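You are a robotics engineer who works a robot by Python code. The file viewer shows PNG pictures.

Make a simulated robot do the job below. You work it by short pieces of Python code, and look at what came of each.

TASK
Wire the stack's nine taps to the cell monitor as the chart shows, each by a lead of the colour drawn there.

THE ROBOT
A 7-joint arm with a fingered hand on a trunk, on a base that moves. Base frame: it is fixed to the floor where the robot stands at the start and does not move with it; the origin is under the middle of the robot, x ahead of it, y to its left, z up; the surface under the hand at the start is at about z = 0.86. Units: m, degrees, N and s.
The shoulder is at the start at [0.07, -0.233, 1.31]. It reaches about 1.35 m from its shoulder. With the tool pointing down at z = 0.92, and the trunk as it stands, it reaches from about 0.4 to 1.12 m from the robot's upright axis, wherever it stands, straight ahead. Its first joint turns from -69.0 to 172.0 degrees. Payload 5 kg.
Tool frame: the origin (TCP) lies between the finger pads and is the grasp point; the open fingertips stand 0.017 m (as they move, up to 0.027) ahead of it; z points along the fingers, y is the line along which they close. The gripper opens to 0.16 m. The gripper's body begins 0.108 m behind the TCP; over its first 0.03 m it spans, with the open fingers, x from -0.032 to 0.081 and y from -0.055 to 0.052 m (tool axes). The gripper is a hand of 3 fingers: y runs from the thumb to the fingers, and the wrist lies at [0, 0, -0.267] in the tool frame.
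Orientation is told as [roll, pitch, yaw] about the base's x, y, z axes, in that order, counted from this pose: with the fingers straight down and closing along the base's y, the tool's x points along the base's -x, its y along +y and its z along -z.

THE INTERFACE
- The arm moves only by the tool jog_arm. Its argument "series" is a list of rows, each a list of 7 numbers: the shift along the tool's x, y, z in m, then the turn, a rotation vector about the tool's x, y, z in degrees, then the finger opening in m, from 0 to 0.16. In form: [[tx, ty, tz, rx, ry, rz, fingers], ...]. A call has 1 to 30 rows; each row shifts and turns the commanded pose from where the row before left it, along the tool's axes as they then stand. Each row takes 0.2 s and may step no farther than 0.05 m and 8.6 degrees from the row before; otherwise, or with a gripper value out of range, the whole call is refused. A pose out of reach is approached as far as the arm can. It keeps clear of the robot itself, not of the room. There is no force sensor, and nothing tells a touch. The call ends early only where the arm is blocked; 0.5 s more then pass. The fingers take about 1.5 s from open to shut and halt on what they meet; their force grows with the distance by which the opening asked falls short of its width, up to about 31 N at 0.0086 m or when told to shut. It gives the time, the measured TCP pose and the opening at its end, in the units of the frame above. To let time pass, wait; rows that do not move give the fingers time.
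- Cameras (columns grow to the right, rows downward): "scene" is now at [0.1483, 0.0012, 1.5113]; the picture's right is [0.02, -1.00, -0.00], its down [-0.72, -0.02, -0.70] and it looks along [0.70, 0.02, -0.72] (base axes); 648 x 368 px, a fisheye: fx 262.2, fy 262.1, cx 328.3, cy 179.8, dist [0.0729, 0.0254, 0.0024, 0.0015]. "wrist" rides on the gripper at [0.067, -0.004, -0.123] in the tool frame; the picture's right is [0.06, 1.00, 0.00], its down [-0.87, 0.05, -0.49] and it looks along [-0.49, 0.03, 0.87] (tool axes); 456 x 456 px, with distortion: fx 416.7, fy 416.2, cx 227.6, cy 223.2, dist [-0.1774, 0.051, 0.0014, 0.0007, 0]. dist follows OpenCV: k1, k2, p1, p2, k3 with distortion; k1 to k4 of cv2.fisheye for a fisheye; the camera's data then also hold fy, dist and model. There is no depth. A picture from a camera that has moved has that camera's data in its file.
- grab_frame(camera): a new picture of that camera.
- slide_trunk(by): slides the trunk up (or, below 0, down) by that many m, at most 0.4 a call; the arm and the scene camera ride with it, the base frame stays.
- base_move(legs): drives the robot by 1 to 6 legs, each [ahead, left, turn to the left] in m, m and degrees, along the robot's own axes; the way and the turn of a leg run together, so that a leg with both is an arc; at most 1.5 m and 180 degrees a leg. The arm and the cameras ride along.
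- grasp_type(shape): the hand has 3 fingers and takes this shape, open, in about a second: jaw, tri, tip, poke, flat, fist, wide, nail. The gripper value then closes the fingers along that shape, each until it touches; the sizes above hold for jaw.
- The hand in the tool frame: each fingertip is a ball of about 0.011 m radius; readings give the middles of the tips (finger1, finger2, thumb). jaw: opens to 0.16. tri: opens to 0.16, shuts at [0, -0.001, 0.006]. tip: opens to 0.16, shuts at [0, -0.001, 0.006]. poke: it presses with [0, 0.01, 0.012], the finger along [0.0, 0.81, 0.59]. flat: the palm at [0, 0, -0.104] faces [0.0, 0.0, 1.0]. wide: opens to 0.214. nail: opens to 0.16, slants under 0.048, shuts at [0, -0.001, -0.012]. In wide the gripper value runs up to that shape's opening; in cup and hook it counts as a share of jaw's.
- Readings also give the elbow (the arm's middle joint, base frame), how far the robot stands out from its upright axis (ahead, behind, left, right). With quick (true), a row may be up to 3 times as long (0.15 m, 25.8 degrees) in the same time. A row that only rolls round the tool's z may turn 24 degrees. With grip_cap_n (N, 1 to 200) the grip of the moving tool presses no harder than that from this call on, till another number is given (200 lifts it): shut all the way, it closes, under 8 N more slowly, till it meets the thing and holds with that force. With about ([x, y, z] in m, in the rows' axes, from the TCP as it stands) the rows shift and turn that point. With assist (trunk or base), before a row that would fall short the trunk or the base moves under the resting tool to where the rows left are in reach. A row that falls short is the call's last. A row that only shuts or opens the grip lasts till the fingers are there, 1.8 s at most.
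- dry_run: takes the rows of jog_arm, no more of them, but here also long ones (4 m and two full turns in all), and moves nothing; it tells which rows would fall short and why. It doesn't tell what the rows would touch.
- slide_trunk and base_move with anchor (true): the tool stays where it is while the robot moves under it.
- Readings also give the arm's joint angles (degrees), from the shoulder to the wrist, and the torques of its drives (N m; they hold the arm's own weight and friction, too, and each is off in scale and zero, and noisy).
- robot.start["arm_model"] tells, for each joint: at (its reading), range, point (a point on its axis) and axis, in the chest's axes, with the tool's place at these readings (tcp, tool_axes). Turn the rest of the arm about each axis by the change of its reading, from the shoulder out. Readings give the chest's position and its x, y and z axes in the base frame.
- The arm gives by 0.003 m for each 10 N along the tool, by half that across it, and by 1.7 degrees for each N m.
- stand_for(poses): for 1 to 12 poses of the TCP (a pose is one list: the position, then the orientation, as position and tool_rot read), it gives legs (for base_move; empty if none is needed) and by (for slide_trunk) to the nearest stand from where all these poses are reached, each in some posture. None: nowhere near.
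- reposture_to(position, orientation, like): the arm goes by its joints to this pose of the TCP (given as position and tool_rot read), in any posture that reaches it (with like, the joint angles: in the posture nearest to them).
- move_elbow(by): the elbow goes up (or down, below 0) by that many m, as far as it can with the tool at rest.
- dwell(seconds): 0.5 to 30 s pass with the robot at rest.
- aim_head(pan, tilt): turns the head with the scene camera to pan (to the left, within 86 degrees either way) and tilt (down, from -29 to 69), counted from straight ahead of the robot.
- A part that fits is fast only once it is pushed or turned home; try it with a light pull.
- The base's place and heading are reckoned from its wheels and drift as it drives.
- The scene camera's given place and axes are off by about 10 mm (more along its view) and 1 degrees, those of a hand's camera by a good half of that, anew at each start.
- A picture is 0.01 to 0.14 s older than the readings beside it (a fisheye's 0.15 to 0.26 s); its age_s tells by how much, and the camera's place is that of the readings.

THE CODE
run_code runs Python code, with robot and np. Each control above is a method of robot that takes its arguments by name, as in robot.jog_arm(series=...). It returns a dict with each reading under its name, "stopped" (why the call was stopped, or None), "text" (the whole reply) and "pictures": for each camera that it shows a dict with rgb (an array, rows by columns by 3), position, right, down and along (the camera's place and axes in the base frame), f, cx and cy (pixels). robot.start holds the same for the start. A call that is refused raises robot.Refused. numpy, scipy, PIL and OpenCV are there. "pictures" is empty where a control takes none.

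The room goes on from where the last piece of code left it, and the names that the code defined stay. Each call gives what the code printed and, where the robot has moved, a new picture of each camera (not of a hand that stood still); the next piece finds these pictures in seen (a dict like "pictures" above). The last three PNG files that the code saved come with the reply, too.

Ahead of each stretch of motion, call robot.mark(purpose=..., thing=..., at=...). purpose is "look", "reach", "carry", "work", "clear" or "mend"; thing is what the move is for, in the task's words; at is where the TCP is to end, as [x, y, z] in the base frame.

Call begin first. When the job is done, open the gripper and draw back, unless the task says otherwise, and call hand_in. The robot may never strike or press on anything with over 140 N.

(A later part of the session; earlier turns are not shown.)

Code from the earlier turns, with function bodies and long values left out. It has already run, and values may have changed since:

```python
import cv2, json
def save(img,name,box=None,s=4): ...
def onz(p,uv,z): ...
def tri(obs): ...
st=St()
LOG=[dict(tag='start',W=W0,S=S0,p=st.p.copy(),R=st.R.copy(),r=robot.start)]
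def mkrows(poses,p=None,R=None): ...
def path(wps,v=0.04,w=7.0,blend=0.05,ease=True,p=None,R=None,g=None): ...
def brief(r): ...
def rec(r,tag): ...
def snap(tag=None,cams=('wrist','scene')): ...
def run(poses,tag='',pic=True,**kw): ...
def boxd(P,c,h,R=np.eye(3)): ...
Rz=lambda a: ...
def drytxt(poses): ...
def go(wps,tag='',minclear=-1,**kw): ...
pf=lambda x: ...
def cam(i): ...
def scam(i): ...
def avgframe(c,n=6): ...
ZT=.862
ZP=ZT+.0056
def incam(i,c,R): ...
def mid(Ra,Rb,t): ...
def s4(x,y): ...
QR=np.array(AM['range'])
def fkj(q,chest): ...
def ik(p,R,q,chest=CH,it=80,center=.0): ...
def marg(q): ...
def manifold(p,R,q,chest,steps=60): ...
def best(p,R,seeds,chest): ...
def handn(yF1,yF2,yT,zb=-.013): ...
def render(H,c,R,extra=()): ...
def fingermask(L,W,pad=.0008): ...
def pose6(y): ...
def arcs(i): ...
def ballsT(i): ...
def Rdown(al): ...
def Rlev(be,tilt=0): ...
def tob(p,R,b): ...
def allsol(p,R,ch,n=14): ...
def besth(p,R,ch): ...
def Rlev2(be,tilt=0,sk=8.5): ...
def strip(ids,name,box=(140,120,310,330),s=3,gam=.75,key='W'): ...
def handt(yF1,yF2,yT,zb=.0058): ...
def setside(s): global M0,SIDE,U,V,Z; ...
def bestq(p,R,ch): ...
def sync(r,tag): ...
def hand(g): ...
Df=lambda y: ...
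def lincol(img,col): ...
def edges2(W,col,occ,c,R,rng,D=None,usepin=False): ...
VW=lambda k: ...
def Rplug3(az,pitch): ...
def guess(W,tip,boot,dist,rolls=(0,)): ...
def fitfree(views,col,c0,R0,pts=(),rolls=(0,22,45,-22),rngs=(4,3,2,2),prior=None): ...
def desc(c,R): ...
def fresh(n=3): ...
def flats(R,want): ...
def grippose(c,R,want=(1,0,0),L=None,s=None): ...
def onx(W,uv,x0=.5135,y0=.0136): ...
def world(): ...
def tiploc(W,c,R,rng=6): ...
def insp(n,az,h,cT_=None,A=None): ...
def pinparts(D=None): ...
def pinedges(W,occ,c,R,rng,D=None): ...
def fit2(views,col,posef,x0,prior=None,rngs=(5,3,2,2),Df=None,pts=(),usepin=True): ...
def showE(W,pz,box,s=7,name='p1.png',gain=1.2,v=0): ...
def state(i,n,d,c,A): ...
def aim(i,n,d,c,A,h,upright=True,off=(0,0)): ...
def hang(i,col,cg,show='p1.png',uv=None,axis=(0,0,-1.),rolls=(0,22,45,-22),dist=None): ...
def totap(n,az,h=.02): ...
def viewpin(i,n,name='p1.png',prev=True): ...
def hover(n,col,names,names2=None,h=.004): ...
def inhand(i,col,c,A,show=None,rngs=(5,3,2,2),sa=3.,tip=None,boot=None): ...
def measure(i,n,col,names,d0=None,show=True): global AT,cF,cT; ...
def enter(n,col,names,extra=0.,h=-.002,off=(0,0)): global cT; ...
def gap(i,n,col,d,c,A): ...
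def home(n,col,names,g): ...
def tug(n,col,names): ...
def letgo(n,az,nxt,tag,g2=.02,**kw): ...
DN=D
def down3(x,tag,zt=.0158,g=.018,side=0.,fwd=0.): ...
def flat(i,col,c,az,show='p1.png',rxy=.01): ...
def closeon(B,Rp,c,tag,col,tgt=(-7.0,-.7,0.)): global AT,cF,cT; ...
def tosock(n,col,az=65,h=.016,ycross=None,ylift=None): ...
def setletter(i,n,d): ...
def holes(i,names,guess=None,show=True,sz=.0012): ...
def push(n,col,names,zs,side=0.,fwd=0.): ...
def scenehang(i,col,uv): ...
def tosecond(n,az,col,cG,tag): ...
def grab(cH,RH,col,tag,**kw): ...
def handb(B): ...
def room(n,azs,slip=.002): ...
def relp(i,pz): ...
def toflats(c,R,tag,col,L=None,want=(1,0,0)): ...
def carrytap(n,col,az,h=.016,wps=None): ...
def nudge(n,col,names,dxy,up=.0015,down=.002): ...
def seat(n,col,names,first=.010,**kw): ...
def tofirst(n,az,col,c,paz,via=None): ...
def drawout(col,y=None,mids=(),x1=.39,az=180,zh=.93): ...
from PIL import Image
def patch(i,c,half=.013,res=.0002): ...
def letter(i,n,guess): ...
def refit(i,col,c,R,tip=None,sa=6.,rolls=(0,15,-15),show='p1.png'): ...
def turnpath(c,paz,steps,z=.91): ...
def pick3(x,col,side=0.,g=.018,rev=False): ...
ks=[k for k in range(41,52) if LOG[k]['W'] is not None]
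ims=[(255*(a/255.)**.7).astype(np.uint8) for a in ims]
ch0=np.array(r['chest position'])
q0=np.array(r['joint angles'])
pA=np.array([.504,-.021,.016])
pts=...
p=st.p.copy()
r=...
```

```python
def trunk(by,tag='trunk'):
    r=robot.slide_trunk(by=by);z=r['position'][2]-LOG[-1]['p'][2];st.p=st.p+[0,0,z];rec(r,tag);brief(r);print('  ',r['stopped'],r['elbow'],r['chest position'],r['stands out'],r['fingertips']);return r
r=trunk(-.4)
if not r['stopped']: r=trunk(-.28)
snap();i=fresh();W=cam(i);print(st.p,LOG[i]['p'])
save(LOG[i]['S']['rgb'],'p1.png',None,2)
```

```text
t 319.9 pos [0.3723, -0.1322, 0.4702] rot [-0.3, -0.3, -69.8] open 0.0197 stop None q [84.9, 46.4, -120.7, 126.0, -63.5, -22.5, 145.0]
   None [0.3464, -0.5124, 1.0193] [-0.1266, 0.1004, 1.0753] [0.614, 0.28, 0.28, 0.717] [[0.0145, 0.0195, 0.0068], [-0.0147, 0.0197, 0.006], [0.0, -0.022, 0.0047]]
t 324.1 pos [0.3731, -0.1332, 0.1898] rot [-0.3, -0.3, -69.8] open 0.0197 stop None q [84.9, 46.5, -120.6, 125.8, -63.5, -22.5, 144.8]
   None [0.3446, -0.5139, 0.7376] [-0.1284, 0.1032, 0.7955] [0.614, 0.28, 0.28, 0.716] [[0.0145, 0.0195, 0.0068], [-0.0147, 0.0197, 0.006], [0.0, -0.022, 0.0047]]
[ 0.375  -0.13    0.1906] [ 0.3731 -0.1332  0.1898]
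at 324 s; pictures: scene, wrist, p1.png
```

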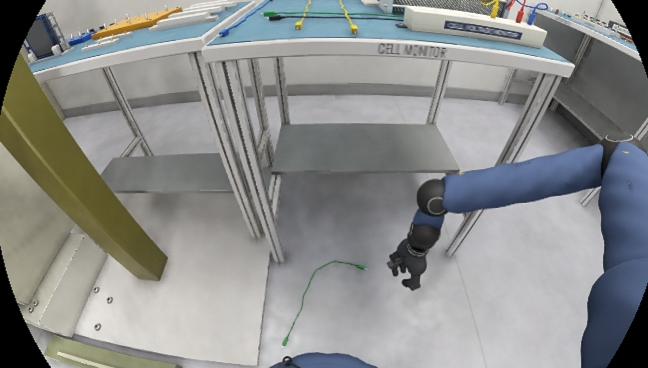

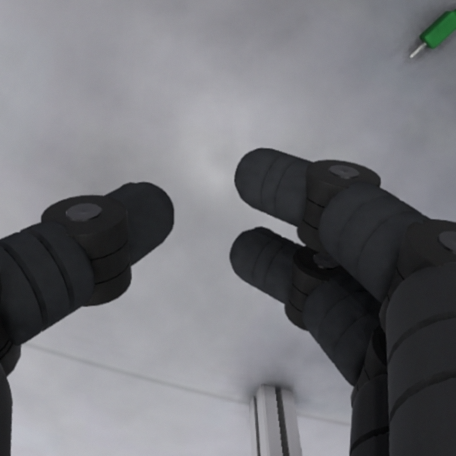

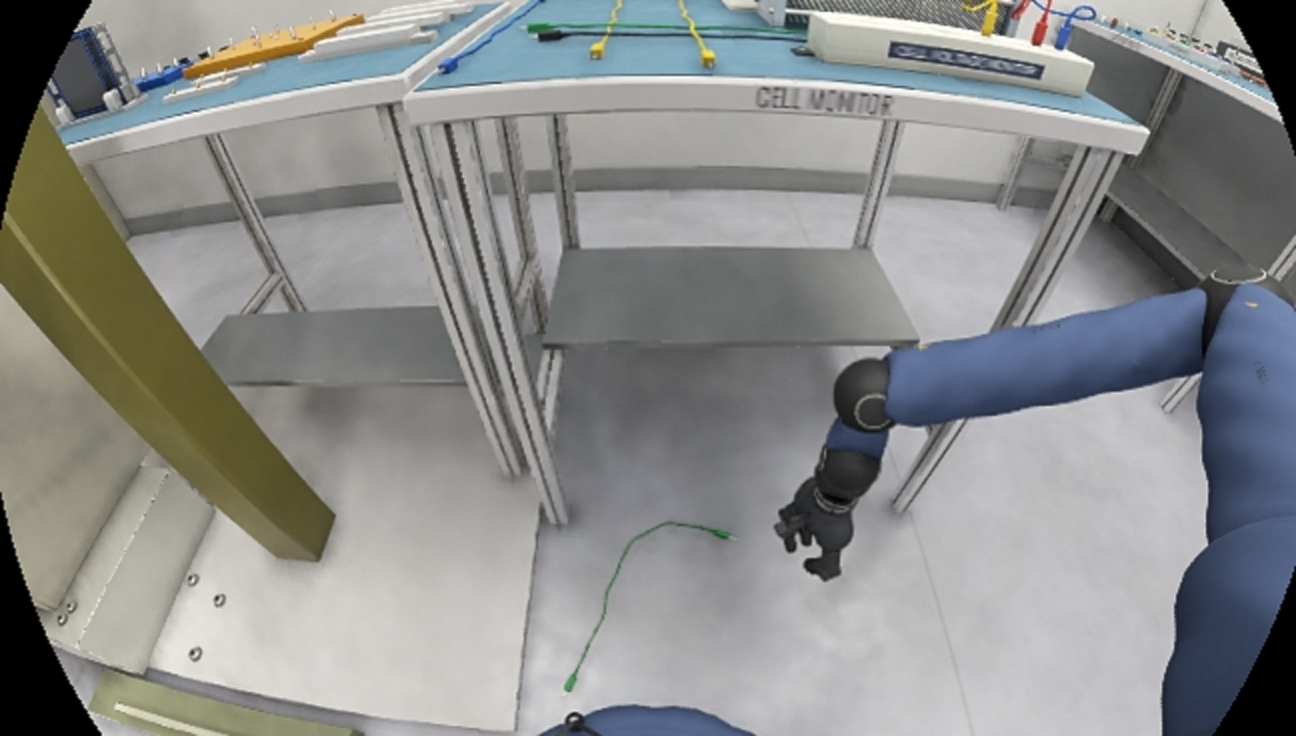

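```python
import contextlib
@contextlib.contextmanager
def level(z):
    global ZT,ZP
    a,b=ZT,ZP;ZT,ZP=z,z+(b-a)
    try: yield
    finally: ZT,ZP=a,b
Sc=scam(i);print(onz(W,np.array([[440,30.],[411,57]]),.0057),onz(Sc,np.array([[361,267.],[368,269]]),.0057))
print(tri([(W,(440,30)),(Sc,(360.5,266.7))]))
a,b=onz(W,np.array([[440,30.],[411,57]]),.0057);azp=np.degrees(np.arctan2(*(b-a)[[1,0]]))%360;print(azp)
R_=Rdown(azp-180)
for z in (.048,.014):
    ps=path([((a[0]-.02,a[1]-.015,.10),mid(st.R,R_,.9),.019),((a[0],a[1],z),R_,.019)]);print(len(ps),drytxt(ps))
```

```text
[[ 0.4985 -0.0187  0.0057]
 [ 0.4894 -0.0449  0.0057]] [[ 0.5006 -0.0223  0.0057]
 [ 0.4917 -0.0507  0.0057]]
(array([ 0.4972, -0.0196,  0.0119]), [array([2. , 0.9]), array([0. , 0.4])])
250.83350826239487
8 every row is in reach
9 every row is in reach
at 324 s; pictures: scene, wrist
```

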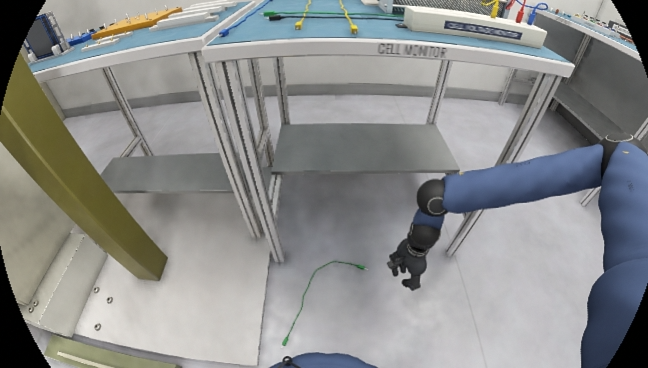

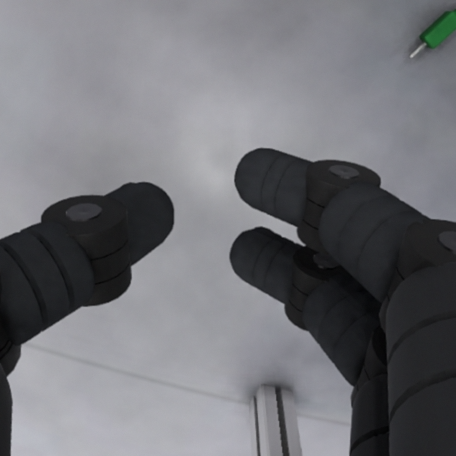

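```python
r=go([((a[0]-.02,a[1]-.015,.10),mid(st.R,R_,.9),.019),((a[0],a[1],.048),R_,.019)],'floorpre',v=.035,w=7,blend=.03);print(r['elbow'])
i=fresh()
with level(0.): x,y=flat(i,'green',a[:2],azp)
```

```text
rows 8 clear: {}
t 326.9 pos [0.4968, -0.0236, 0.046] rot [-0.1, -0.4, -109.0] open 0.0197 stop None q [67.4, 31.8, -106.9, 97.6, -63.8, -22.9, 172.5]
  idx 144 err mm [-1.6866 -4.8512 -2.    ] deg [-0.3453  0.2253  0.1661]
[0.391, -0.392, 0.5934]
flat [  0.4958  -0.0195 250.5457] [116] 0.47 score 1.00 | free z [  0.4967  -0.0174   0.0101 250.4987] 0.2
at 327 s; pictures: scene, wrist, p1.png
```

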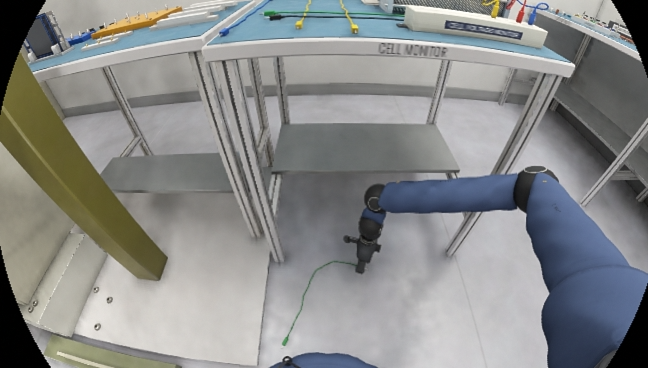

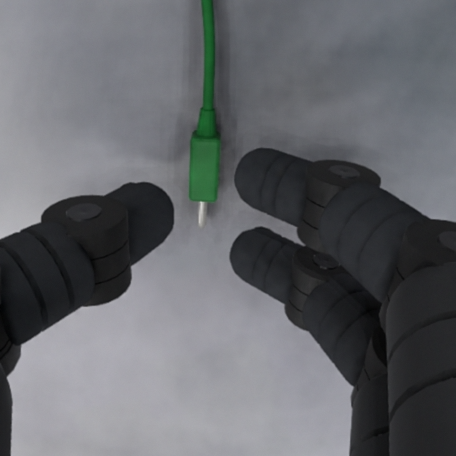

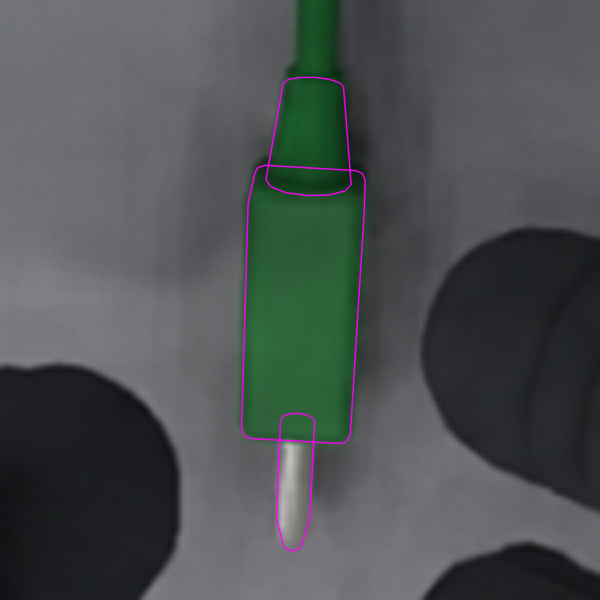

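```python
with level(.0038):
    x,y=flat(i,'green',y[:2],y[3],None)
    i=down3([x[0],x[1],x[2]-180],'floordown',g=.018,zt=.0152);x2,y2=flat(i,'green',x,x[2],'p1.png',rxy=.006)
    B=np.array(LOG[i]['r']['fingertips']);Rp=Rz(x2[2]+180);cc,A=incam(i,np.array([y2[0],y2[1],y2[2]]),Rp);Q=(B-cc)@A*1e3;print(np.round(Q,1).tolist())
print(LOG[i]['r']['joint torques'],LOG[i-1]['r']['joint torques'])
strip([136,i],'p2.png',box=(120,110,330,330),s=2.5)
```

```text
flat [  0.4965  -0.0177 250.4898] [120] 0.24 score 1.00 | free z [  0.4967  -0.0174   0.0102 250.4986] 0.2
rows 4 clear: {'table': (np.float64(-0.3), 3, 1)}
t 327.9 pos [0.498, -0.0172, 0.0186] rot [-0.1, -0.4, -109.0] open 0.0187 stop None q [65.4, 30.4, -107.0, 94.6, -62.1, -23.5, 170.7]
  idx 145 err mm [-1.4672 -4.2406 -1.3314] deg [-0.3446  0.2263  0.5098]
[[0.0145, 0.0195, 0.0068], [-0.015, 0.0193, 0.0052], [0.0001, -0.0212, 0.0045]] ball heights [7.3 9.  9.7]
flat [  0.4976  -0.0167 250.5091] [127] 0.24 score 0.86 | free z [  0.4974  -0.0172   0.0087 250.5249] 0.28
[[15.1, -19.1, 2.4], [-14.4, -19.1, 4.2], [0.4, 21.5, 4.9]]
[44.93, 8.85, 8.93, 5.94, 0.94, -0.4, 0.18] [46.91, 7.96, 9.15, 5.51, 1.22, -0.28, 0.29]
at 328 s; pictures: scene, wrist, p1.png, p2.png
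```

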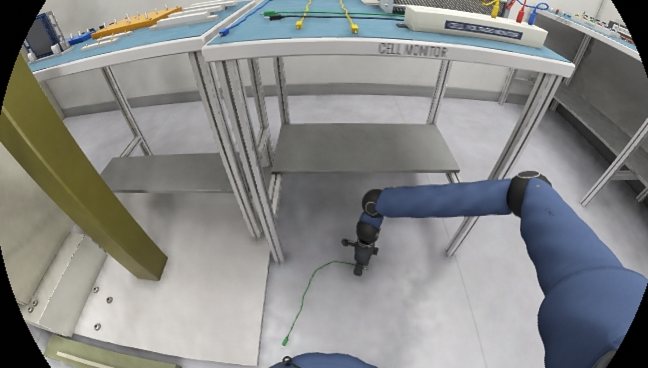

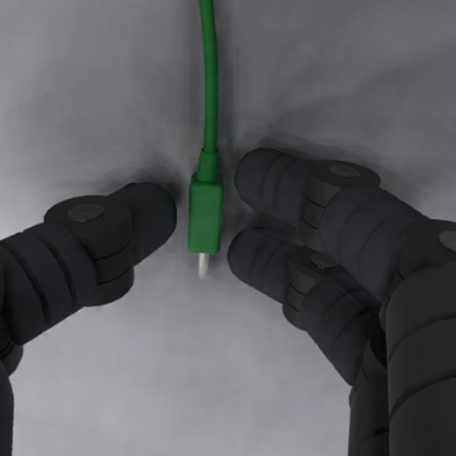

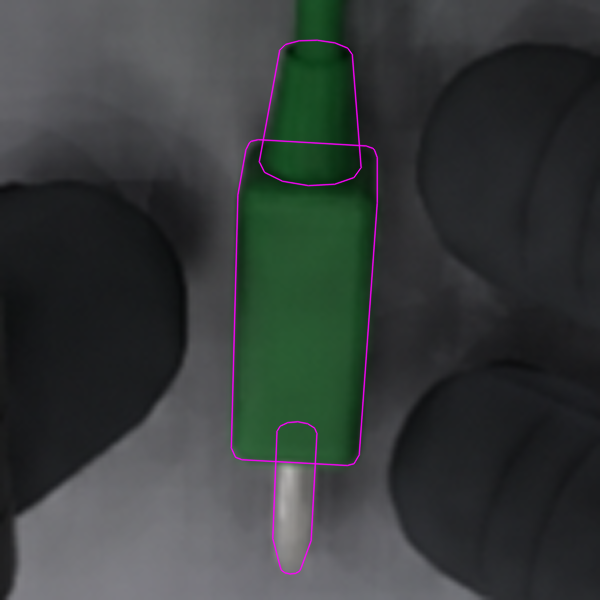

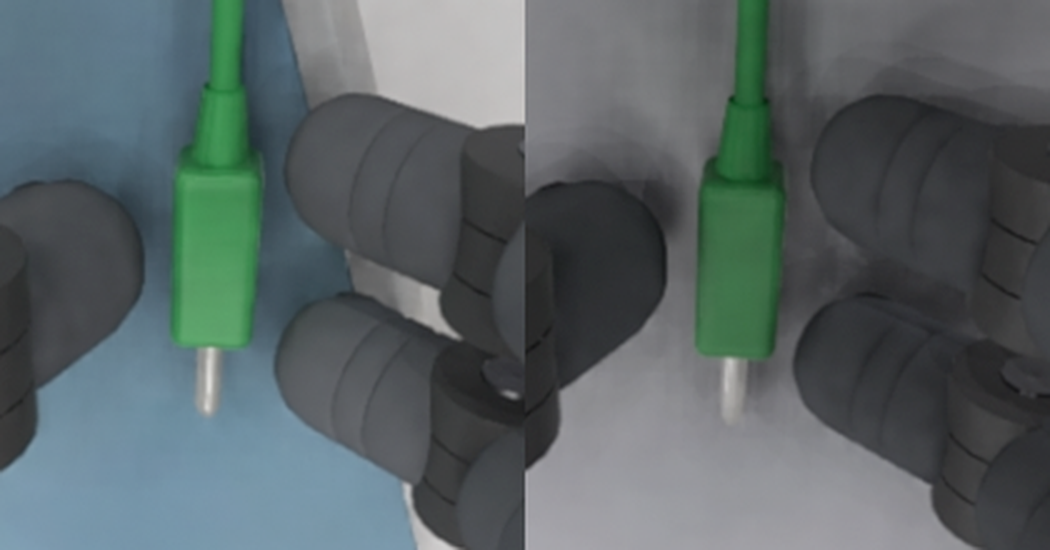

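```python
ax=Q[:,0].mean();lat=((Q[0,1]+Q[1,1])/2+15.9+Q[2,1]-17.3)/2;print(ax,lat)
p=st.p+Rp@[-ax*1e-3,-lat*.6e-3,-.0015]
r=run([(p,st.R,.0145)],'floorprobe');i=fresh();print(r['fingertips'],r['joint torques'])
def relfit(i,col,c,az,rev):
    W,occ=VW(i);y,n2,e2=fit2([(W,occ)],col,pf,[c[0],c[1],c[2],az],rngs=(5,3,2,2),Df=lambda y:dict(DN,rp=.0018))
    cc,A=incam(i,y[:3],Rz(y[3]+180*rev));print('plug in tool',np.round(cc*1e3,1),n2,e2);return y,cc
for k in (136,137): relfit(k,'green',[.5348,.2429,.8657],74.2,1)
for k in (145,i): y3,cc=relfit(k,'green',y2[:3],y2[3],1)
strip([i-1,i],'p2.png',box=(120,110,330,330),s=2.5)
```

```text
0.36622441897044844 0.4859405343415961
t 328.6 pos [0.4962, -0.0181, 0.0173] rot [-0.3, -0.3, -109.5] open 0.0153 stop None q [65.3, 30.5, -106.9, 94.4, -61.9, -23.5, 170.9]
  idx 146 err mm [-3.4199 -4.6981 -1.1314] deg [-0.1826  0.3829  0.0094]
[[0.0149, 0.0156, 0.0044], [-0.0146, 0.0137, 0.0049], [0.0002, -0.0147, 0.0033]] [48.1, 8.0, 9.52, 3.73, 0.64, -0.05, 0.26]
plug in tool [-0.3  0.3 12. ] [128] 0.24
plug in tool [-0.7  1.1 12.2] [55] 0.1
plug in tool [-0.5  0.3  9.4] [123] 0.28
plug in tool [-0.7  0.5 10. ] [61] 0.22
at 329 s; pictures: scene, wrist, p2.png
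```

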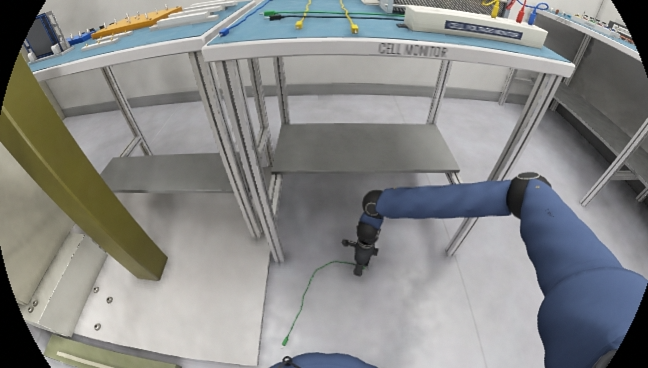

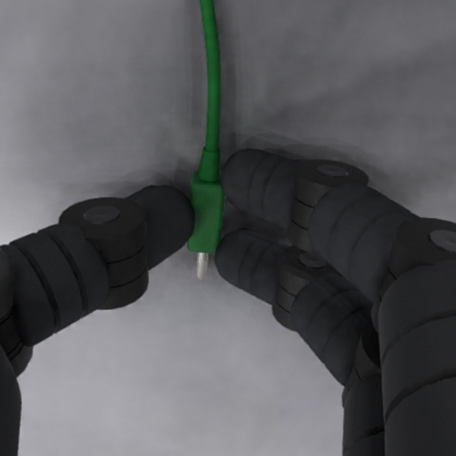

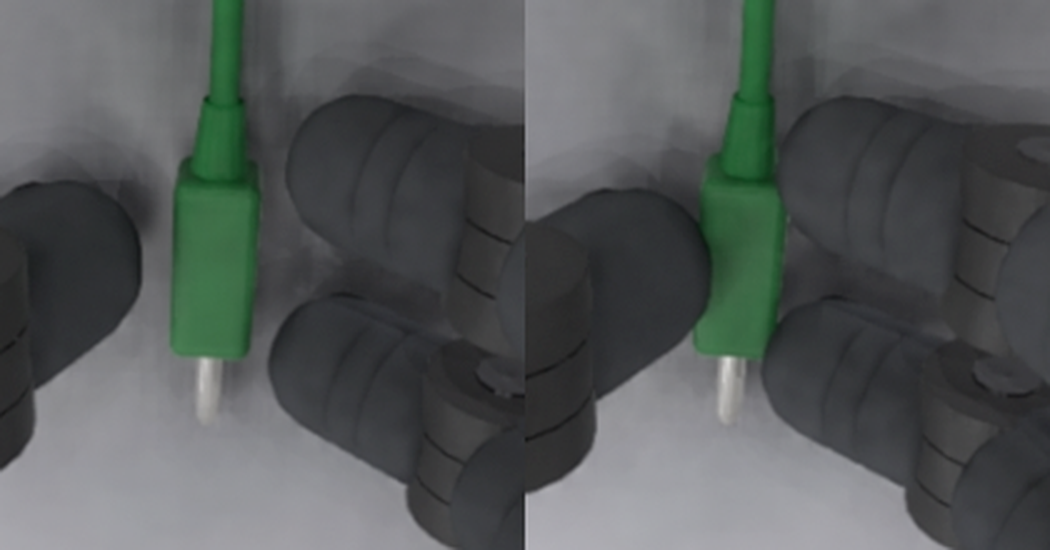

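```python
p=st.p.copy()
r=run([(p,st.R,0.)]*2,'floorclose',grip_cap_n=8);i=fresh();print(r['fingertips'],r['opening']);relfit(i,'green',y3[:3],y3[3],1)
r=run([(p+[0,0,z],st.R,0.) for z in(.003,.009,.017,.025)],'floorlift');i=fresh();print(r['fingertips'],r['opening']);relfit(i,'green',y3[:3]+[0,0,.023],y3[3],1)
strip([i-1,i],'p2.png',box=(120,110,330,330),s=2.5)
```

```text
t 329.4 pos [0.4977, -0.0179, 0.0178] rot [-0.3, -0.3, -109.5] open 0.0108 stop None q [65.3, 30.6, -106.8, 94.5, -62.0, -23.5, 170.9]
  idx 147 err mm [-1.9199 -4.4981 -0.6314] deg [-0.1826  0.3829  0.0094]
[[0.0147, 0.0147, 0.0059], [-0.0146, 0.0142, 0.0052], [0.0004, -0.0153, 0.0036]] 0.0108
plug in tool [-1.6  0.2 12.1] [65] 0.22
t 330.6 pos [0.4986, -0.0167, 0.0424] rot [-0.2, -0.2, -109.5] open 0.0107 stop None q [67.0, 31.2, -106.6, 96.9, -63.6, -22.9, 172.8]
  idx 148 err mm [-1.0199 -3.2981 -1.0314] deg [-0.1217  0.2553  0.0098]
[[0.0147, 0.0147, 0.0059], [-0.015, 0.0141, 0.0057], [0.0004, -0.0153, 0.0036]] 0.0107
plug in tool [-0.3  0.4 10.6] [57] 0.26
at 331 s; pictures: scene, wrist, p2.png
```

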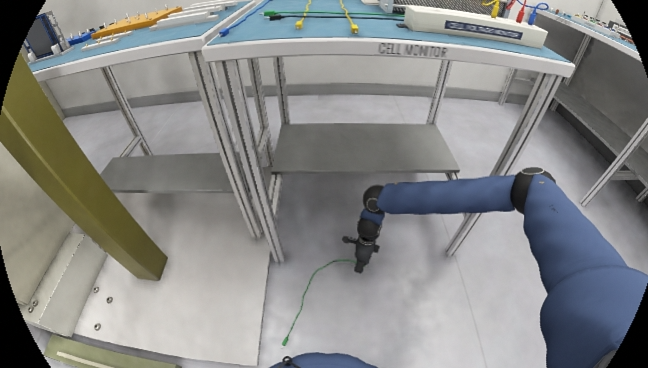

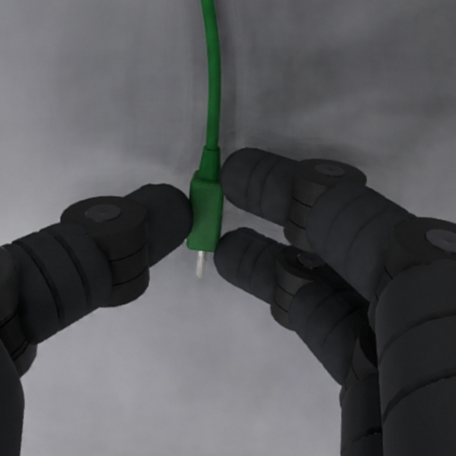

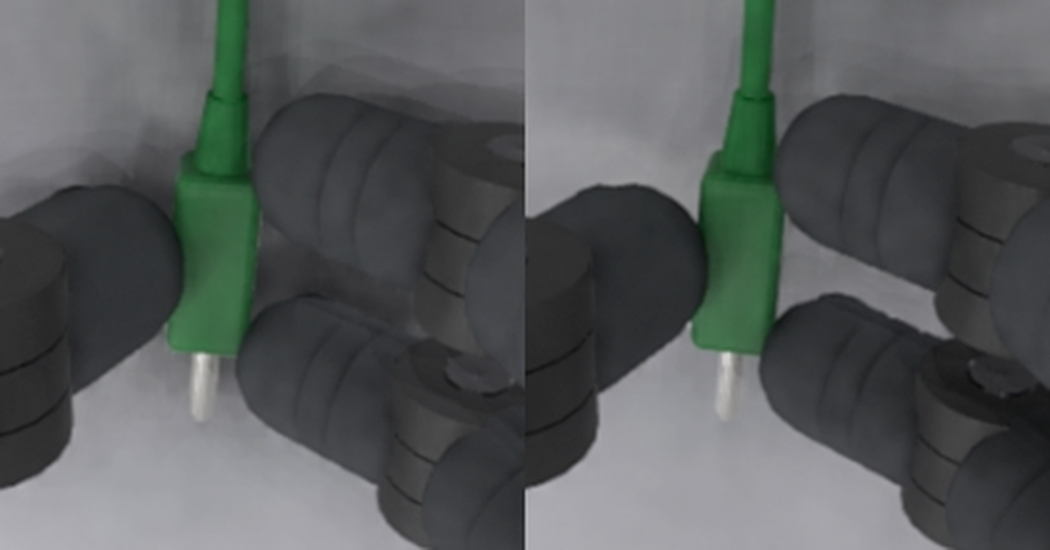

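```python
robot.mark(purpose="mend",thing="the green lead, back up onto the bench, square to its edge",at=[.86,.135,.879])
r=go([((.47,-.03,.10),Rplug3(95,-10),None),((.385,-.10,.23),Rplug3(145,-30),None)],'floorup',v=.022,w=6,blend=.03);print(r['elbow'],r['stands out'],r['fingertips'],r['opening'])
j=fresh();strip([i,j],'p2.png',box=(120,110,330,330),s=2.5)
```

```text
rows 15 clear: {}
STOPPED time: 334.4
position: [0.4059, -0.0855, 0.1893]
tool_rot: [2.0, -23.8, -49.8]
opening: 0.0107
shape: tip
fingertips: [[0.0147, 0.0147, 0.0059], [-0.0149, 0.0133, 0.006], [0.0004, -0.0153, 0.0036]]
joint angles: [87.2, 21.0, -130.6, 125.6, -79.8, -37.6, 160.1]
joint torques: [45.29, 1.61, 5.68, 4.73, -0.26, -0.23, 0.42]
elbow: [0.4734, -0.3011, 0.7466]
joints allow a turn about the tool's z of: [10.0, -330.0]
trunk travel left (down, up): [-0.186, 0.754]
robot x, y, heading: [-0.1308, 0.103, -0.0]
stands out: [0.697, 0.28, 0.28, 0.502]
chest position: [-0.1281, 0.1034, 0.7961]
chest axes: [[1.0, 0.0002, -0.0042], [-0.0001, 1.0, 0.0028], [0.0042, -0.0028, 1.0]]
head pan, tilt: [1.4, 45.5]
stopped in row 14: the arm was blocked; the commanded pose is now the measured one
t 334.4 pos [0.4059, -0.0855, 0.1893] rot [2.0, -23.8, -49.8] open 0.0107 stop stopped in row 14: the arm was blocked; the commanded pose is now the measured one q [87.2, 21.0, -130.6, 125.6, -79.8, -37.6, 160.1]
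  idx 149 err mm [0. 0. 0.] deg [0. 0. 0.]
[0.4734, -0.3011, 0.7466] [0.697, 0.28, 0.28, 0.502] [[0.0147, 0.0147, 0.0059], [-0.0149, 0.0133, 0.006], [0.0004, -0.0153, 0.0036]] 0.0107
at 334 s; pictures: scene, wrist, p2.png
```

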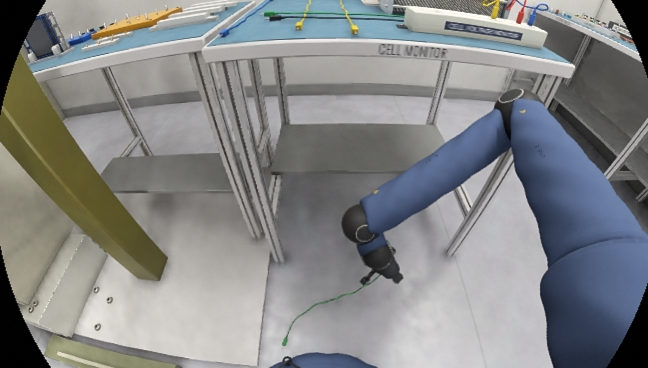

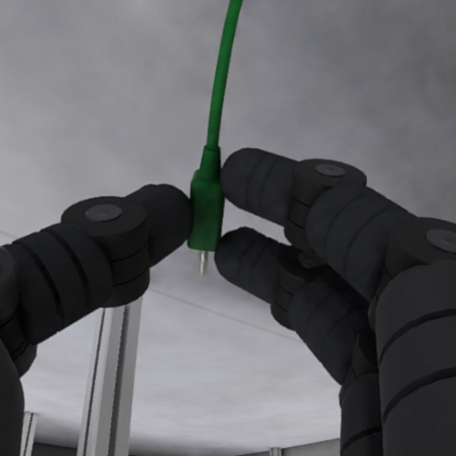

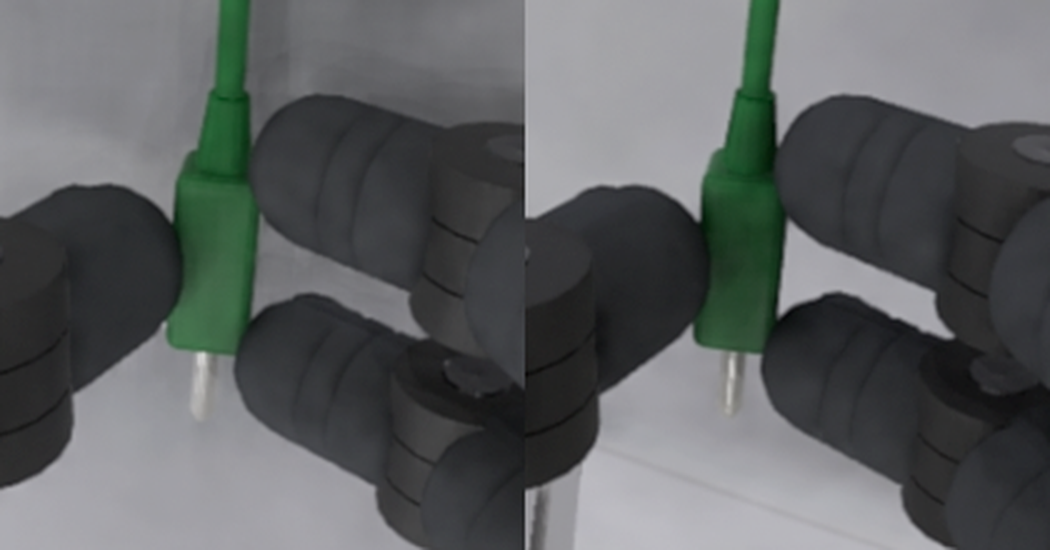

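```python
r=LOG[-1]['r'];ch=np.array(r['chest position']);q=np.array(r['joint angles'])
def slabd(e): return boxd(np.array([e]),np.array([.835,-.03,.843]),np.array([.32,.41,.019]),Rz(2.9))[0]
print('now',slabd(r['elbow']))
o=manifold(st.p,st.R,q,ch,30);o.sort(key=lambda a:a[1][2])
for qq,el in o[::2]: print(np.round(qq),np.round(el,3),round(slabd(el),3))
# which posture does the arm choose? compare the logs with simple criteria
mid_=QR.mean(1);half=(QR[:,1]-QR[:,0])/2
for k in (82,85,112,115,125,134,135,138,140,141,144,148,149):
    L=LOG[k];c_=np.array(L['r']['chest position']);q_=np.array(L['r']['joint angles']);o=manifold(L['p'],L['R'],q_,c_,25)
    if not o: continue
    b2=min(o,key=lambda a:(((a[0]-mid_)/half)**2).sum());b4=min(o,key=lambda a:(((a[0]-mid_)/half)**4).sum())
    print(k,np.round(L['r']['elbow'],2),'sq',np.round(b2[1],2),'4th',np.round(b4[1],2))
```

```text
now 0.09486608943562266
[  87.   21. -131.  126.  -80.  -38.  160.] [ 0.469 -0.303  0.747] 0.097
[  93.   15. -139.  126.  -70.  -35.  162.] [ 0.486 -0.25   0.801] 0.046
82 [ 0.49 -0.25  1.48] sq [ 0.47 -0.29  1.4 ] 4th [ 0.48 -0.27  1.46]
85 [ 0.49 -0.14  1.37] sq [ 0.46 -0.22  1.28] 4th [ 0.48 -0.17  1.34]
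112 [ 0.49 -0.12  1.38] sq [ 0.46 -0.2   1.29] 4th [ 0.49 -0.15  1.35]
115 [ 0.46 -0.22  1.29] sq [ 0.16 -0.36  1.01] 4th [ 0.13 -0.34  0.99]
125 [ 0.16 -0.61  1.29] sq [-0.02 -0.61  1.18] 4th [-0.02 -0.61  1.18]
134 [ 0.39 -0.46  1.52] sq [ 0.35 -0.49  1.36] 4th [ 0.37 -0.49  1.42]
135 [ 0.5  -0.11  1.51] sq [ 0.5  -0.15  1.42] 4th [ 0.5  -0.13  1.48]
138 [ 0.49 -0.17  1.55] sq [ 0.5  -0.2   1.49] 4th [ 0.5  -0.17  1.55]
140 [ 0.49 -0.05  1.41] sq [ 0.41 -0.03  1.18] 4th [ 0.41 -0.03  1.18]
141 [ 0.35 -0.51  1.42] sq [ 0.31 -0.54  1.35] 4th [ 0.33 -0.53  1.39]
144 [ 0.39 -0.39  0.59] sq [ 0.35 -0.4   0.54] 4th [ 0.37 -0.4   0.56]
148 [ 0.39 -0.38  0.59] sq [ 0.35 -0.4   0.53] 4th [ 0.37 -0.4   0.56]
149 [ 0.47 -0.3   0.75] sq [ 0.47 -0.3   0.75] 4th [ 0.49 -0.25  0.8 ]
at 334 s; pictures: none, as the robot has not moved
```

```python
def elbows(ps,q,ch,pw=6):
    out=[]
    for p_,R_,g_ in ps:
        q,e,pts=ik(p_,R_,q,ch)
        o=manifold(p_,R_,q,ch,3)
        if o: q,el=min(o,key=lambda a:(((a[0]-mid_)/half)**pw).sum())
        else: el=pts[3]
        out.append((q,el,e))
    return out
for name,w in (('a',[((.405,-.11,.15),Rplug3(125,-12),None),((.385,-.19,.14),Rplug3(120,-8),None)]),
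               ('b',[((.405,-.12,.15),Rplug3(130,-15),None),((.385,-.24,.15),Rplug3(135,-15),None)]),
               ('c',[((.40,-.13,.16),Rplug3(135,-20),None),((.39,-.26,.16),Rplug3(150,-25),None)])):
    ps=path(w,v=.02,w=5,blend=.02);o=elbows(ps,q,ch);print(name,drytxt(ps),[round(slabd(a[1]),3) for a in o],np.round(o[-1][1],3),np.round(o[-1][0]))
```

```text
a every row is in reach [np.float64(0.077), np.float64(0.122), np.float64(0.14), np.float64(0.182), np.float64(0.195), np.float64(0.238), np.float64(0.256), np.float64(0.266)] [ 0.318 -0.529  0.692] [  77.   49. -118.  122.  -67.  -32.  131.]
b every row is in reach [np.float64(0.077), np.float64(0.12), np.float64(0.136), np.float64(0.176), np.float64(0.186), np.float64(0.197), np.float64(0.24), np.float64(0.257), np.float64(0.302), np.float64(0.312)] [ 0.277 -0.564  0.688] [  75.   54. -116.  125.  -69.  -42.  115.]
c every row is in reach [np.float64(0.075), np.float64(0.085), np.float64(0.123), np.float64(0.133), np.float64(0.169), np.float64(0.18), np.float64(0.222), np.float64(0.241), np.float64(0.293), np.float64(0.345), np.float64(0.381)] [ 0.221 -0.594  0.659] [  66.   59. -109.  128.  -67.  -58.   95.]
at 334 s; pictures: scene, wrist
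```

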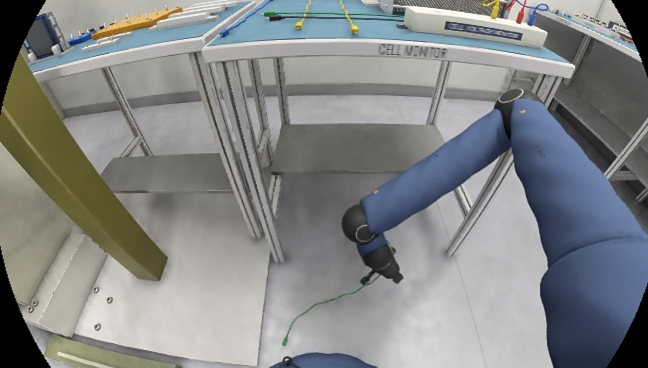

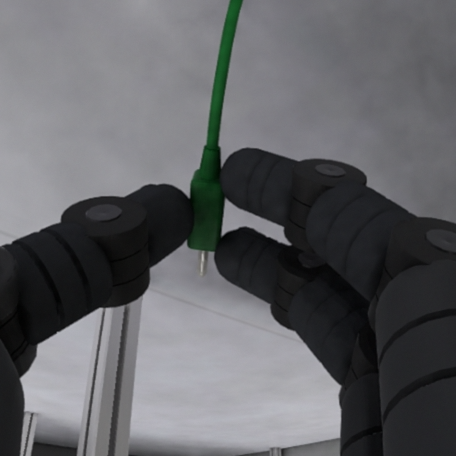

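```python
ps=[(np.array([.412,-.095,.163]),Rplug3(125,-18),0.),(np.array([.408,-.115,.148]),Rplug3(122,-13),0.),(np.array([.40,-.14,.145]),Rplug3(122,-12),0.),(np.array([.39,-.168,.148]),Rplug3(122,-12),0.),(np.array([.385,-.19,.15]),Rplug3(122,-12),0.)]
o=elbows(ps,q,ch);print(drytxt(ps),[round(slabd(a[1]),3) for a in o],np.round(o[-1][1],3),np.round(mkrows(ps),3))
r=run(ps,'elbowout');print(r['elbow'],r['stands out'],r['fingertips'],r['opening']);j=fresh()
```

```text
every row is in reach [np.float64(0.093), np.float64(0.145), np.float64(0.188), np.float64(0.202), np.float64(0.245)] [ 0.336 -0.512  0.696] [[ 0.    -0.002  0.029  3.853  5.711  4.961  0.   ]
 [-0.009 -0.015  0.019  0.802  4.999  2.892  0.   ]
 [-0.016 -0.02   0.007 -0.     1.    -0.     0.   ]
 [-0.019 -0.023  0.001  0.     0.     0.     0.   ]
 [-0.016 -0.016  0.001  0.     0.     0.     0.   ]]
t 335.8 pos [0.3861, -0.1885, 0.1486] rot [0.3, -11.8, -58.0] open 0.0107 stop None q [83.4, 44.2, -126.1, 123.6, -66.2, -34.4, 136.0]
  idx 150 err mm [ 1.1  1.5 -1.4] deg [ 0.3252 -0.143   0.0619]
[0.3578, -0.4945, 0.7209] [0.603, 0.28, 0.28, 0.702] [[0.0147, 0.0147, 0.0059], [-0.0149, 0.0133, 0.006], [0.0004, -0.0153, 0.0036]] 0.0107
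at 336 s; pictures: scene, wrist
```

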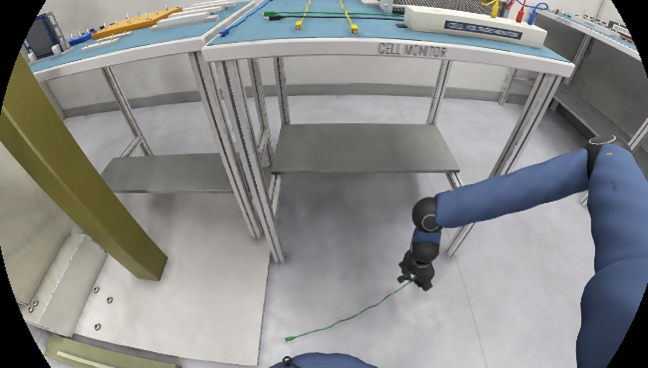

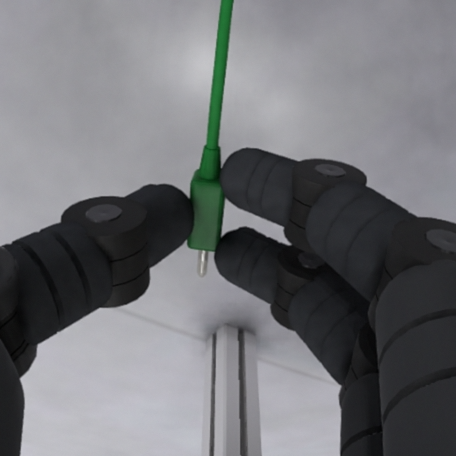

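```python
r=trunk(.4)
if not r['stopped'] and r['opening']>.006: r=trunk(.28)
snap();k=fresh();strip([j,k],'p2.png',box=(120,110,330,330),s=2.5);print(r['opening'],st.p,LOG[k]['p'])
```

```text
t 341.6 pos [0.3848, -0.1905, 0.5478] rot [0.2, -11.8, -58.0] open 0.0001 stop None q [83.1, 44.0, -126.0, 123.6, -66.4, -34.5, 136.3]
   None [0.3575, -0.4939, 1.1233] [-0.1271, 0.1019, 1.194] [0.604, 0.28, 0.28, 0.702] [[0.0153, 0.0062, 0.0054], [-0.0145, 0.0044, 0.0054], [-0.0004, -0.0068, 0.004]]
0.0001 [ 0.385  -0.19    0.5492] [ 0.3848 -0.1905  0.5478]
at 342 s; pictures: scene, wrist, p2.png
```

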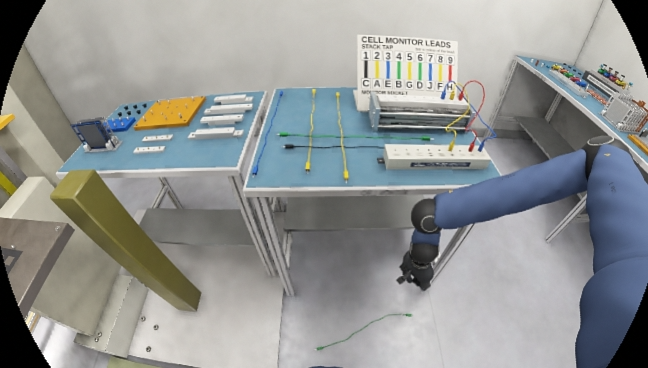

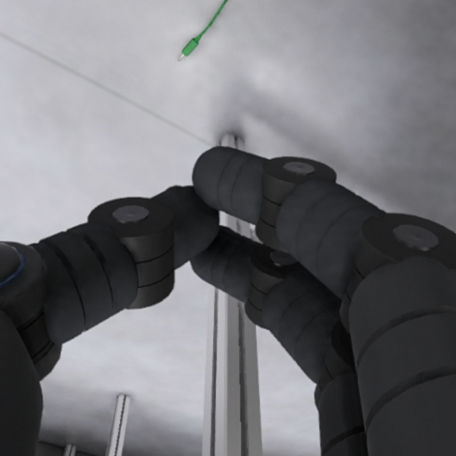

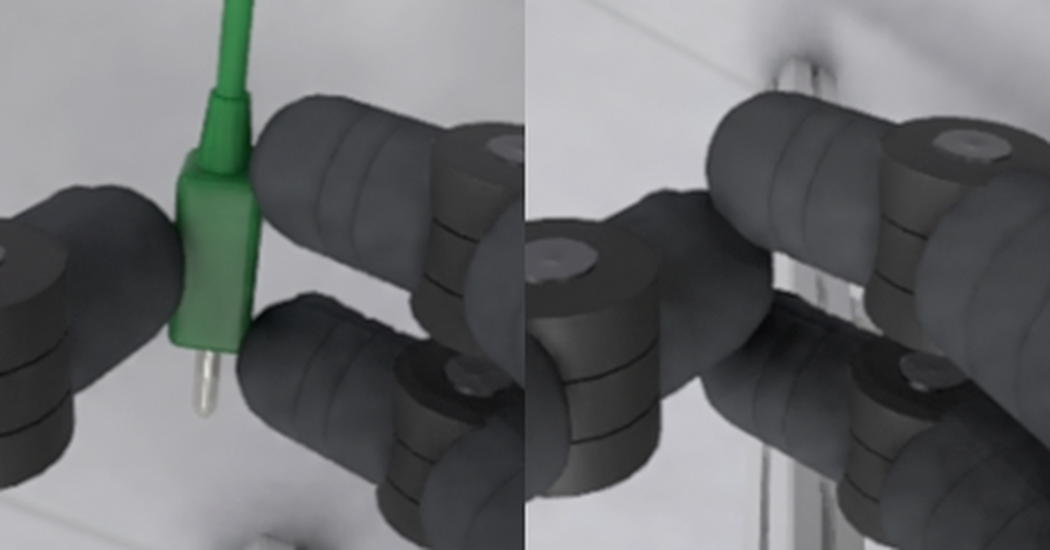

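```python
k=len(LOG)-1;W=cam(k);Sc=scam(k)
print(onz(W,np.array([[190,47.],[179,60],[199,36]]),.0095),onz(Sc,np.array([[408,315.],[319,349],[388,316],[360,330]]),.0095))
save(avgframe('scene').astype(np.uint8),'p1.png',(290,290,440,368),7);save(W['rgb'],'p2.png',(150,0,250,90),7)
r=LOG[-1]['r'];print(r['chest position'],r['elbow'],r['joint angles'])
```

```text
[[ 0.4099 -0.3119  0.0095]
 [ 0.4071 -0.3391  0.0095]
 [ 0.4118 -0.2897  0.0095]] [[ 0.4111 -0.3106  0.0095]
 [ 0.2373  0.1455  0.0095]
 [ 0.4091 -0.2032  0.0095]
 [ 0.337  -0.0552  0.0095]]
[-0.1271, 0.1019, 1.194] [0.3575, -0.4939, 1.1233] [83.1, 44.0, -126.0, 123.6, -66.4, -34.5, 136.3]
at 342 s; pictures: p1.png, p2.png
```

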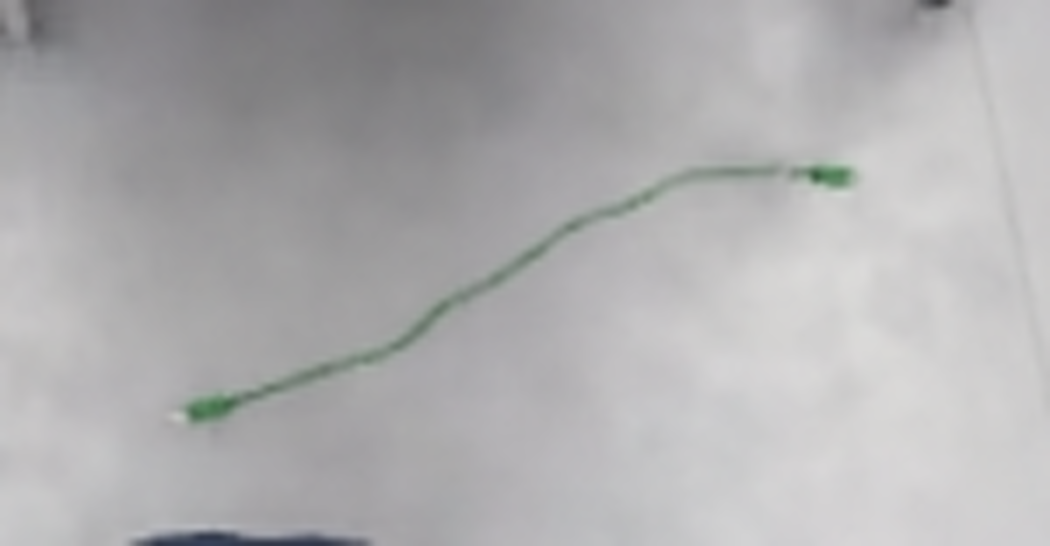

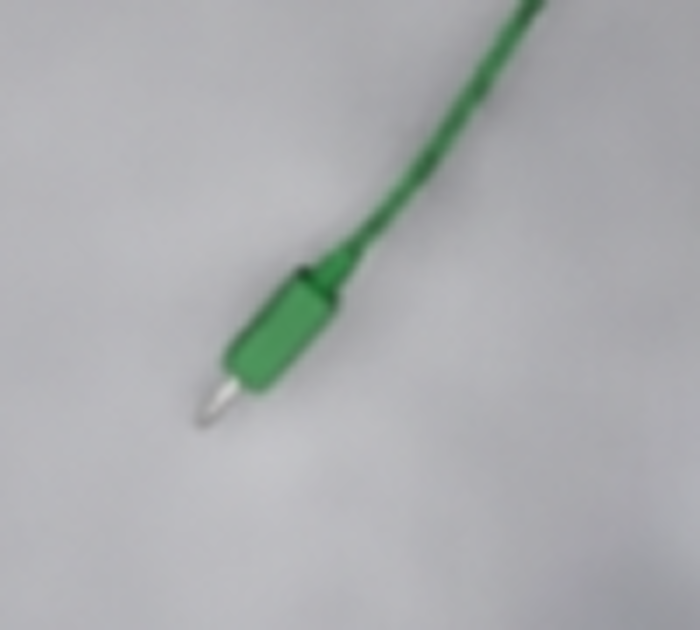

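```python
chL=np.array([-.128,.103,.795]);chH=np.array([-.125,.101,1.476]);qn=np.array(LOG[-1]['r']['joint angles'])
def sim(w,p,R,q,ch,v=.035,w_=7,show=3):
    ps=path(w,v=v,w=w_,blend=.03,p=p,R=R,g=0.);o=elbows(ps,q,ch)
    print('  n',len(ps),'max err %.3f'%max(a[2] for a in o),'min marg %.1f'%min(marg(a[0]) for a in o),'slab %.3f'%min(slabd(a[1]) for a in o),'end q',np.round(o[-1][0]),'elbow',np.round(o[-1][1],2));return ps[-1][0],ps[-1][1],o[-1][0]
pA=np.array([.410,-.312,.018]);p0=st.p-[0,0,.399]
a0=sim([((.40,-.26,.13),Rdown(190),0),(pA+[0,0,.03],Rdown(264),0),(pA,Rdown(264),0)],p0,st.R,qn,chL)
for hd in (60,75,90,105):
  for pe in ((.32,.12,.2),(.32,0,.2)):
    print(hd,pe);Rh_=Rplug3(hd,96)
    a1=sim([(pA+[0,.005,.04],Rdown(264),0),((.38,-.22,.14),Rplug3(200,35),0),((.35,-.08,.19),Rplug3((hd+200)/2,75),0),(pe,Rh_,0)],*a0,chL)
    p1=a1[0]+chH-chL
    a2=sim([((.38,.1,1.15),Rh_,0),((.45,.12,1.42),Rh_,0),((.85,.135,1.41),Rh_,0),((.70,.135,1.22),Rplug3((hd*2+180)/3,75),0),((.53,.135,1.03),Rplug3((hd+2*180)/3,40),0),((.40,.135,.92),Rplug3(180,0),0),((.39,.135,.82),Rplug3(180,-27),0)],p1,Rh_,a1[2],chH)
```

```text
n 23 max err 0.000 min marg 14.2 slab 0.243 end q [ 49.  61. -90. 103. -57. -26. -50.] elbow [ 0.17 -0.6   0.59]
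60 (0.32, 0.12, 0.2)
  n 35 max err 0.000 min marg 11.6 slab 0.132 end q [-10.  43. -50. 112.   2.  24. 109.] elbow [-0.11 -0.49  0.37]
  n 55 max err 0.043 min marg 0.0 slab 0.318 end q [  83.    1. -133.  120.  -70.  -50.  123.] elbow [ 0.49 -0.11  1.38]
60 (0.32, 0, 0.2)
  n 35 max err 0.000 min marg 11.6 slab 0.132 end q [-15.  52. -43. 111.   4.  34. 114.] elbow [-0.13 -0.55  0.43]
  n 56 max err 0.044 min marg 0.0 slab 0.310 end q [  80.    3. -130.  119.  -73.  -51.  122.] elbow [ 0.49 -0.13  1.36]
75 (0.32, 0.12, 0.2)
  n 33 max err 0.000 min marg 11.5 slab 0.131 end q [-11.  37. -33. 108. -30.  30. 104.] elbow [-0.12 -0.45  0.34]
  n 54 max err 0.000 min marg 4.2 slab 0.341 end q [  80.    3. -130.  119.  -74.  -51.  122.] elbow [ 0.49 -0.13  1.36]
75 (0.32, 0, 0.2)
  n 33 max err 0.000 min marg 11.5 slab 0.131 end q [-14.  46. -28. 106. -29.  40. 106.] elbow [-0.13 -0.52  0.4 ]
  n 55 max err 0.000 min marg 4.1 slab 0.345 end q [  81.    2. -131.  119.  -73.  -51.  122.] elbow [ 0.49 -0.13  1.37]
90 (0.32, 0.12, 0.2)
  n 31 max err 0.000 min marg 10.7 slab 0.129 end q [  4.  43. -47. 103. -35.  39. 106.] elbow [-0.   -0.49  0.37]
  n 54 max err 0.000 min marg 8.9 slab 0.372 end q [  82.    1. -132.  120.  -71.  -50.  123.] elbow [ 0.49 -0.11  1.38]
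90 (0.32, 0, 0.2)
  n 31 max err 0.000 min marg 10.7 slab 0.129 end q [  3.  52. -45. 101. -35.  49. 105.] elbow [-0.02 -0.55  0.43]
  n 54 max err 0.000 min marg 8.7 slab 0.375 end q [  80.    3. -129.  119.  -74.  -52.  122.] elbow [ 0.49 -0.14  1.36]
105 (0.32, 0.12, 0.2)
  n 29 max err 0.000 min marg 8.9 slab 0.122 end q [ 22.  43. -64.  97. -40.  48. 105.] elbow [ 0.11 -0.49  0.4 ]
  n 54 max err 0.000 min marg 11.9 slab 0.396 end q [  82.    1. -133.  120.  -70.  -50.  123.] elbow [ 0.49 -0.11  1.38]
105 (0.32, 0, 0.2)
  n 29 max err 0.000 min marg 8.9 slab 0.122 end q [ 23.  52. -65.  95. -43.  58. 100.] elbow [ 0.1  -0.55  0.46]
  n 54 max err 0.000 min marg 12.9 slab 0.386 end q [  83.    1. -133.  120.  -70.  -50.  123.] elbow [ 0.49 -0.11  1.38]
at 342 s; pictures: none, as the robot has not moved
```

```python
for cz in (.795,.72,.66):
    chL=np.array([-.128,.103,cz]);print(cz)
    p0=st.p+[0,0,cz-1.194]
    for mids in ([(pA+[0,.01,.035],Rdown(264),0),((.385,-.22,.10),Rplug3(225,30),0),((.36,-.15,.15),Rplug3(160,65),0),((.33,-.05,.17),Rplug3(110,90),0),((.31,.15,.2),Rplug3(98,96),0)],
                 [(pA+[0,.01,.035],Rdown(264),0),((.385,-.23,.10),Rplug3(200,25),0),((.36,-.17,.14),Rplug3(130,55),0),((.33,-.08,.17),Rplug3(100,85),0),((.31,.15,.2),Rplug3(98,96),0)]):
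        ps=path(mids,v=.03,w=7,blend=.03,p=pA,R=Rdown(264),g=0.);q_=ik(pA,Rdown(264),a0[2],chL)[0];o=elbows([(pA,Rdown(264),0)]*4+ps,q_,chL)[4:]
        print('  ',len(ps),'err %.3f'%max(a[2] for a in o),'marg %.1f'%min(marg(a[0]) for a in o),'slab',[int(slabd(a[1])*100) for a in o],np.round(o[-1][1],2))
```

```text
0.795
   35 err 0.000 marg 6.2 slab [45, 42, 36, 32, 27, 22, 19, 15, 13, 13, 13, 12, 13, 14, 13, 14, 15, 15, 16, 18, 20, 24, 27, 31, 36, 42, 47, 51, 53, 57, 58, 60, 63, 65, 66] [ 0.05 -0.48  0.37]
   37 err 0.000 marg 13.7 slab [45, 43, 39, 36, 33, 29, 28, 25, 24, 21, 21, 19, 19, 20, 21, 22, 24, 25, 27, 29, 31, 33, 37, 40, 44, 46, 50, 55, 58, 59, 60, 60, 63, 64, 65, 66, 66] [ 0.05 -0.48  0.37]
0.72
   35 err 0.000 marg 6.2 slab [45, 42, 38, 33, 27, 23, 18, 15, 15, 12, 13, 14, 14, 13, 14, 15, 16, 16, 18, 20, 23, 26, 30, 36, 41, 47, 52, 57, 59, 62, 63, 66, 68, 72, 72] [ 0.03 -0.49  0.3 ]
   37 err 0.000 marg 12.8 slab [45, 42, 39, 37, 34, 30, 29, 25, 24, 21, 21, 21, 22, 20, 21, 23, 24, 26, 30, 32, 34, 36, 40, 44, 47, 51, 55, 60, 63, 64, 65, 67, 68, 69, 70, 71, 71] [ 0.04 -0.49  0.31]
0.66
   35 err 0.000 marg 5.1 slab [46, 43, 39, 33, 28, 23, 18, 17, 14, 14, 15, 13, 14, 15, 16, 17, 16, 18, 19, 22, 25, 29, 35, 39, 46, 51, 56, 60, 64, 67, 68, 71, 73, 74, 77] [ 0.02 -0.49  0.24]
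   37 err 0.000 marg 11.3 slab [46, 44, 40, 38, 35, 31, 29, 25, 25, 24, 21, 21, 22, 23, 24, 25, 27, 29, 31, 35, 37, 39, 43, 47, 51, 55, 58, 63, 66, 68, 69, 70, 71, 74, 75, 76, 77] [ 0.03 -0.5   0.25]
at 342 s; pictures: none, as the robot has not moved
```

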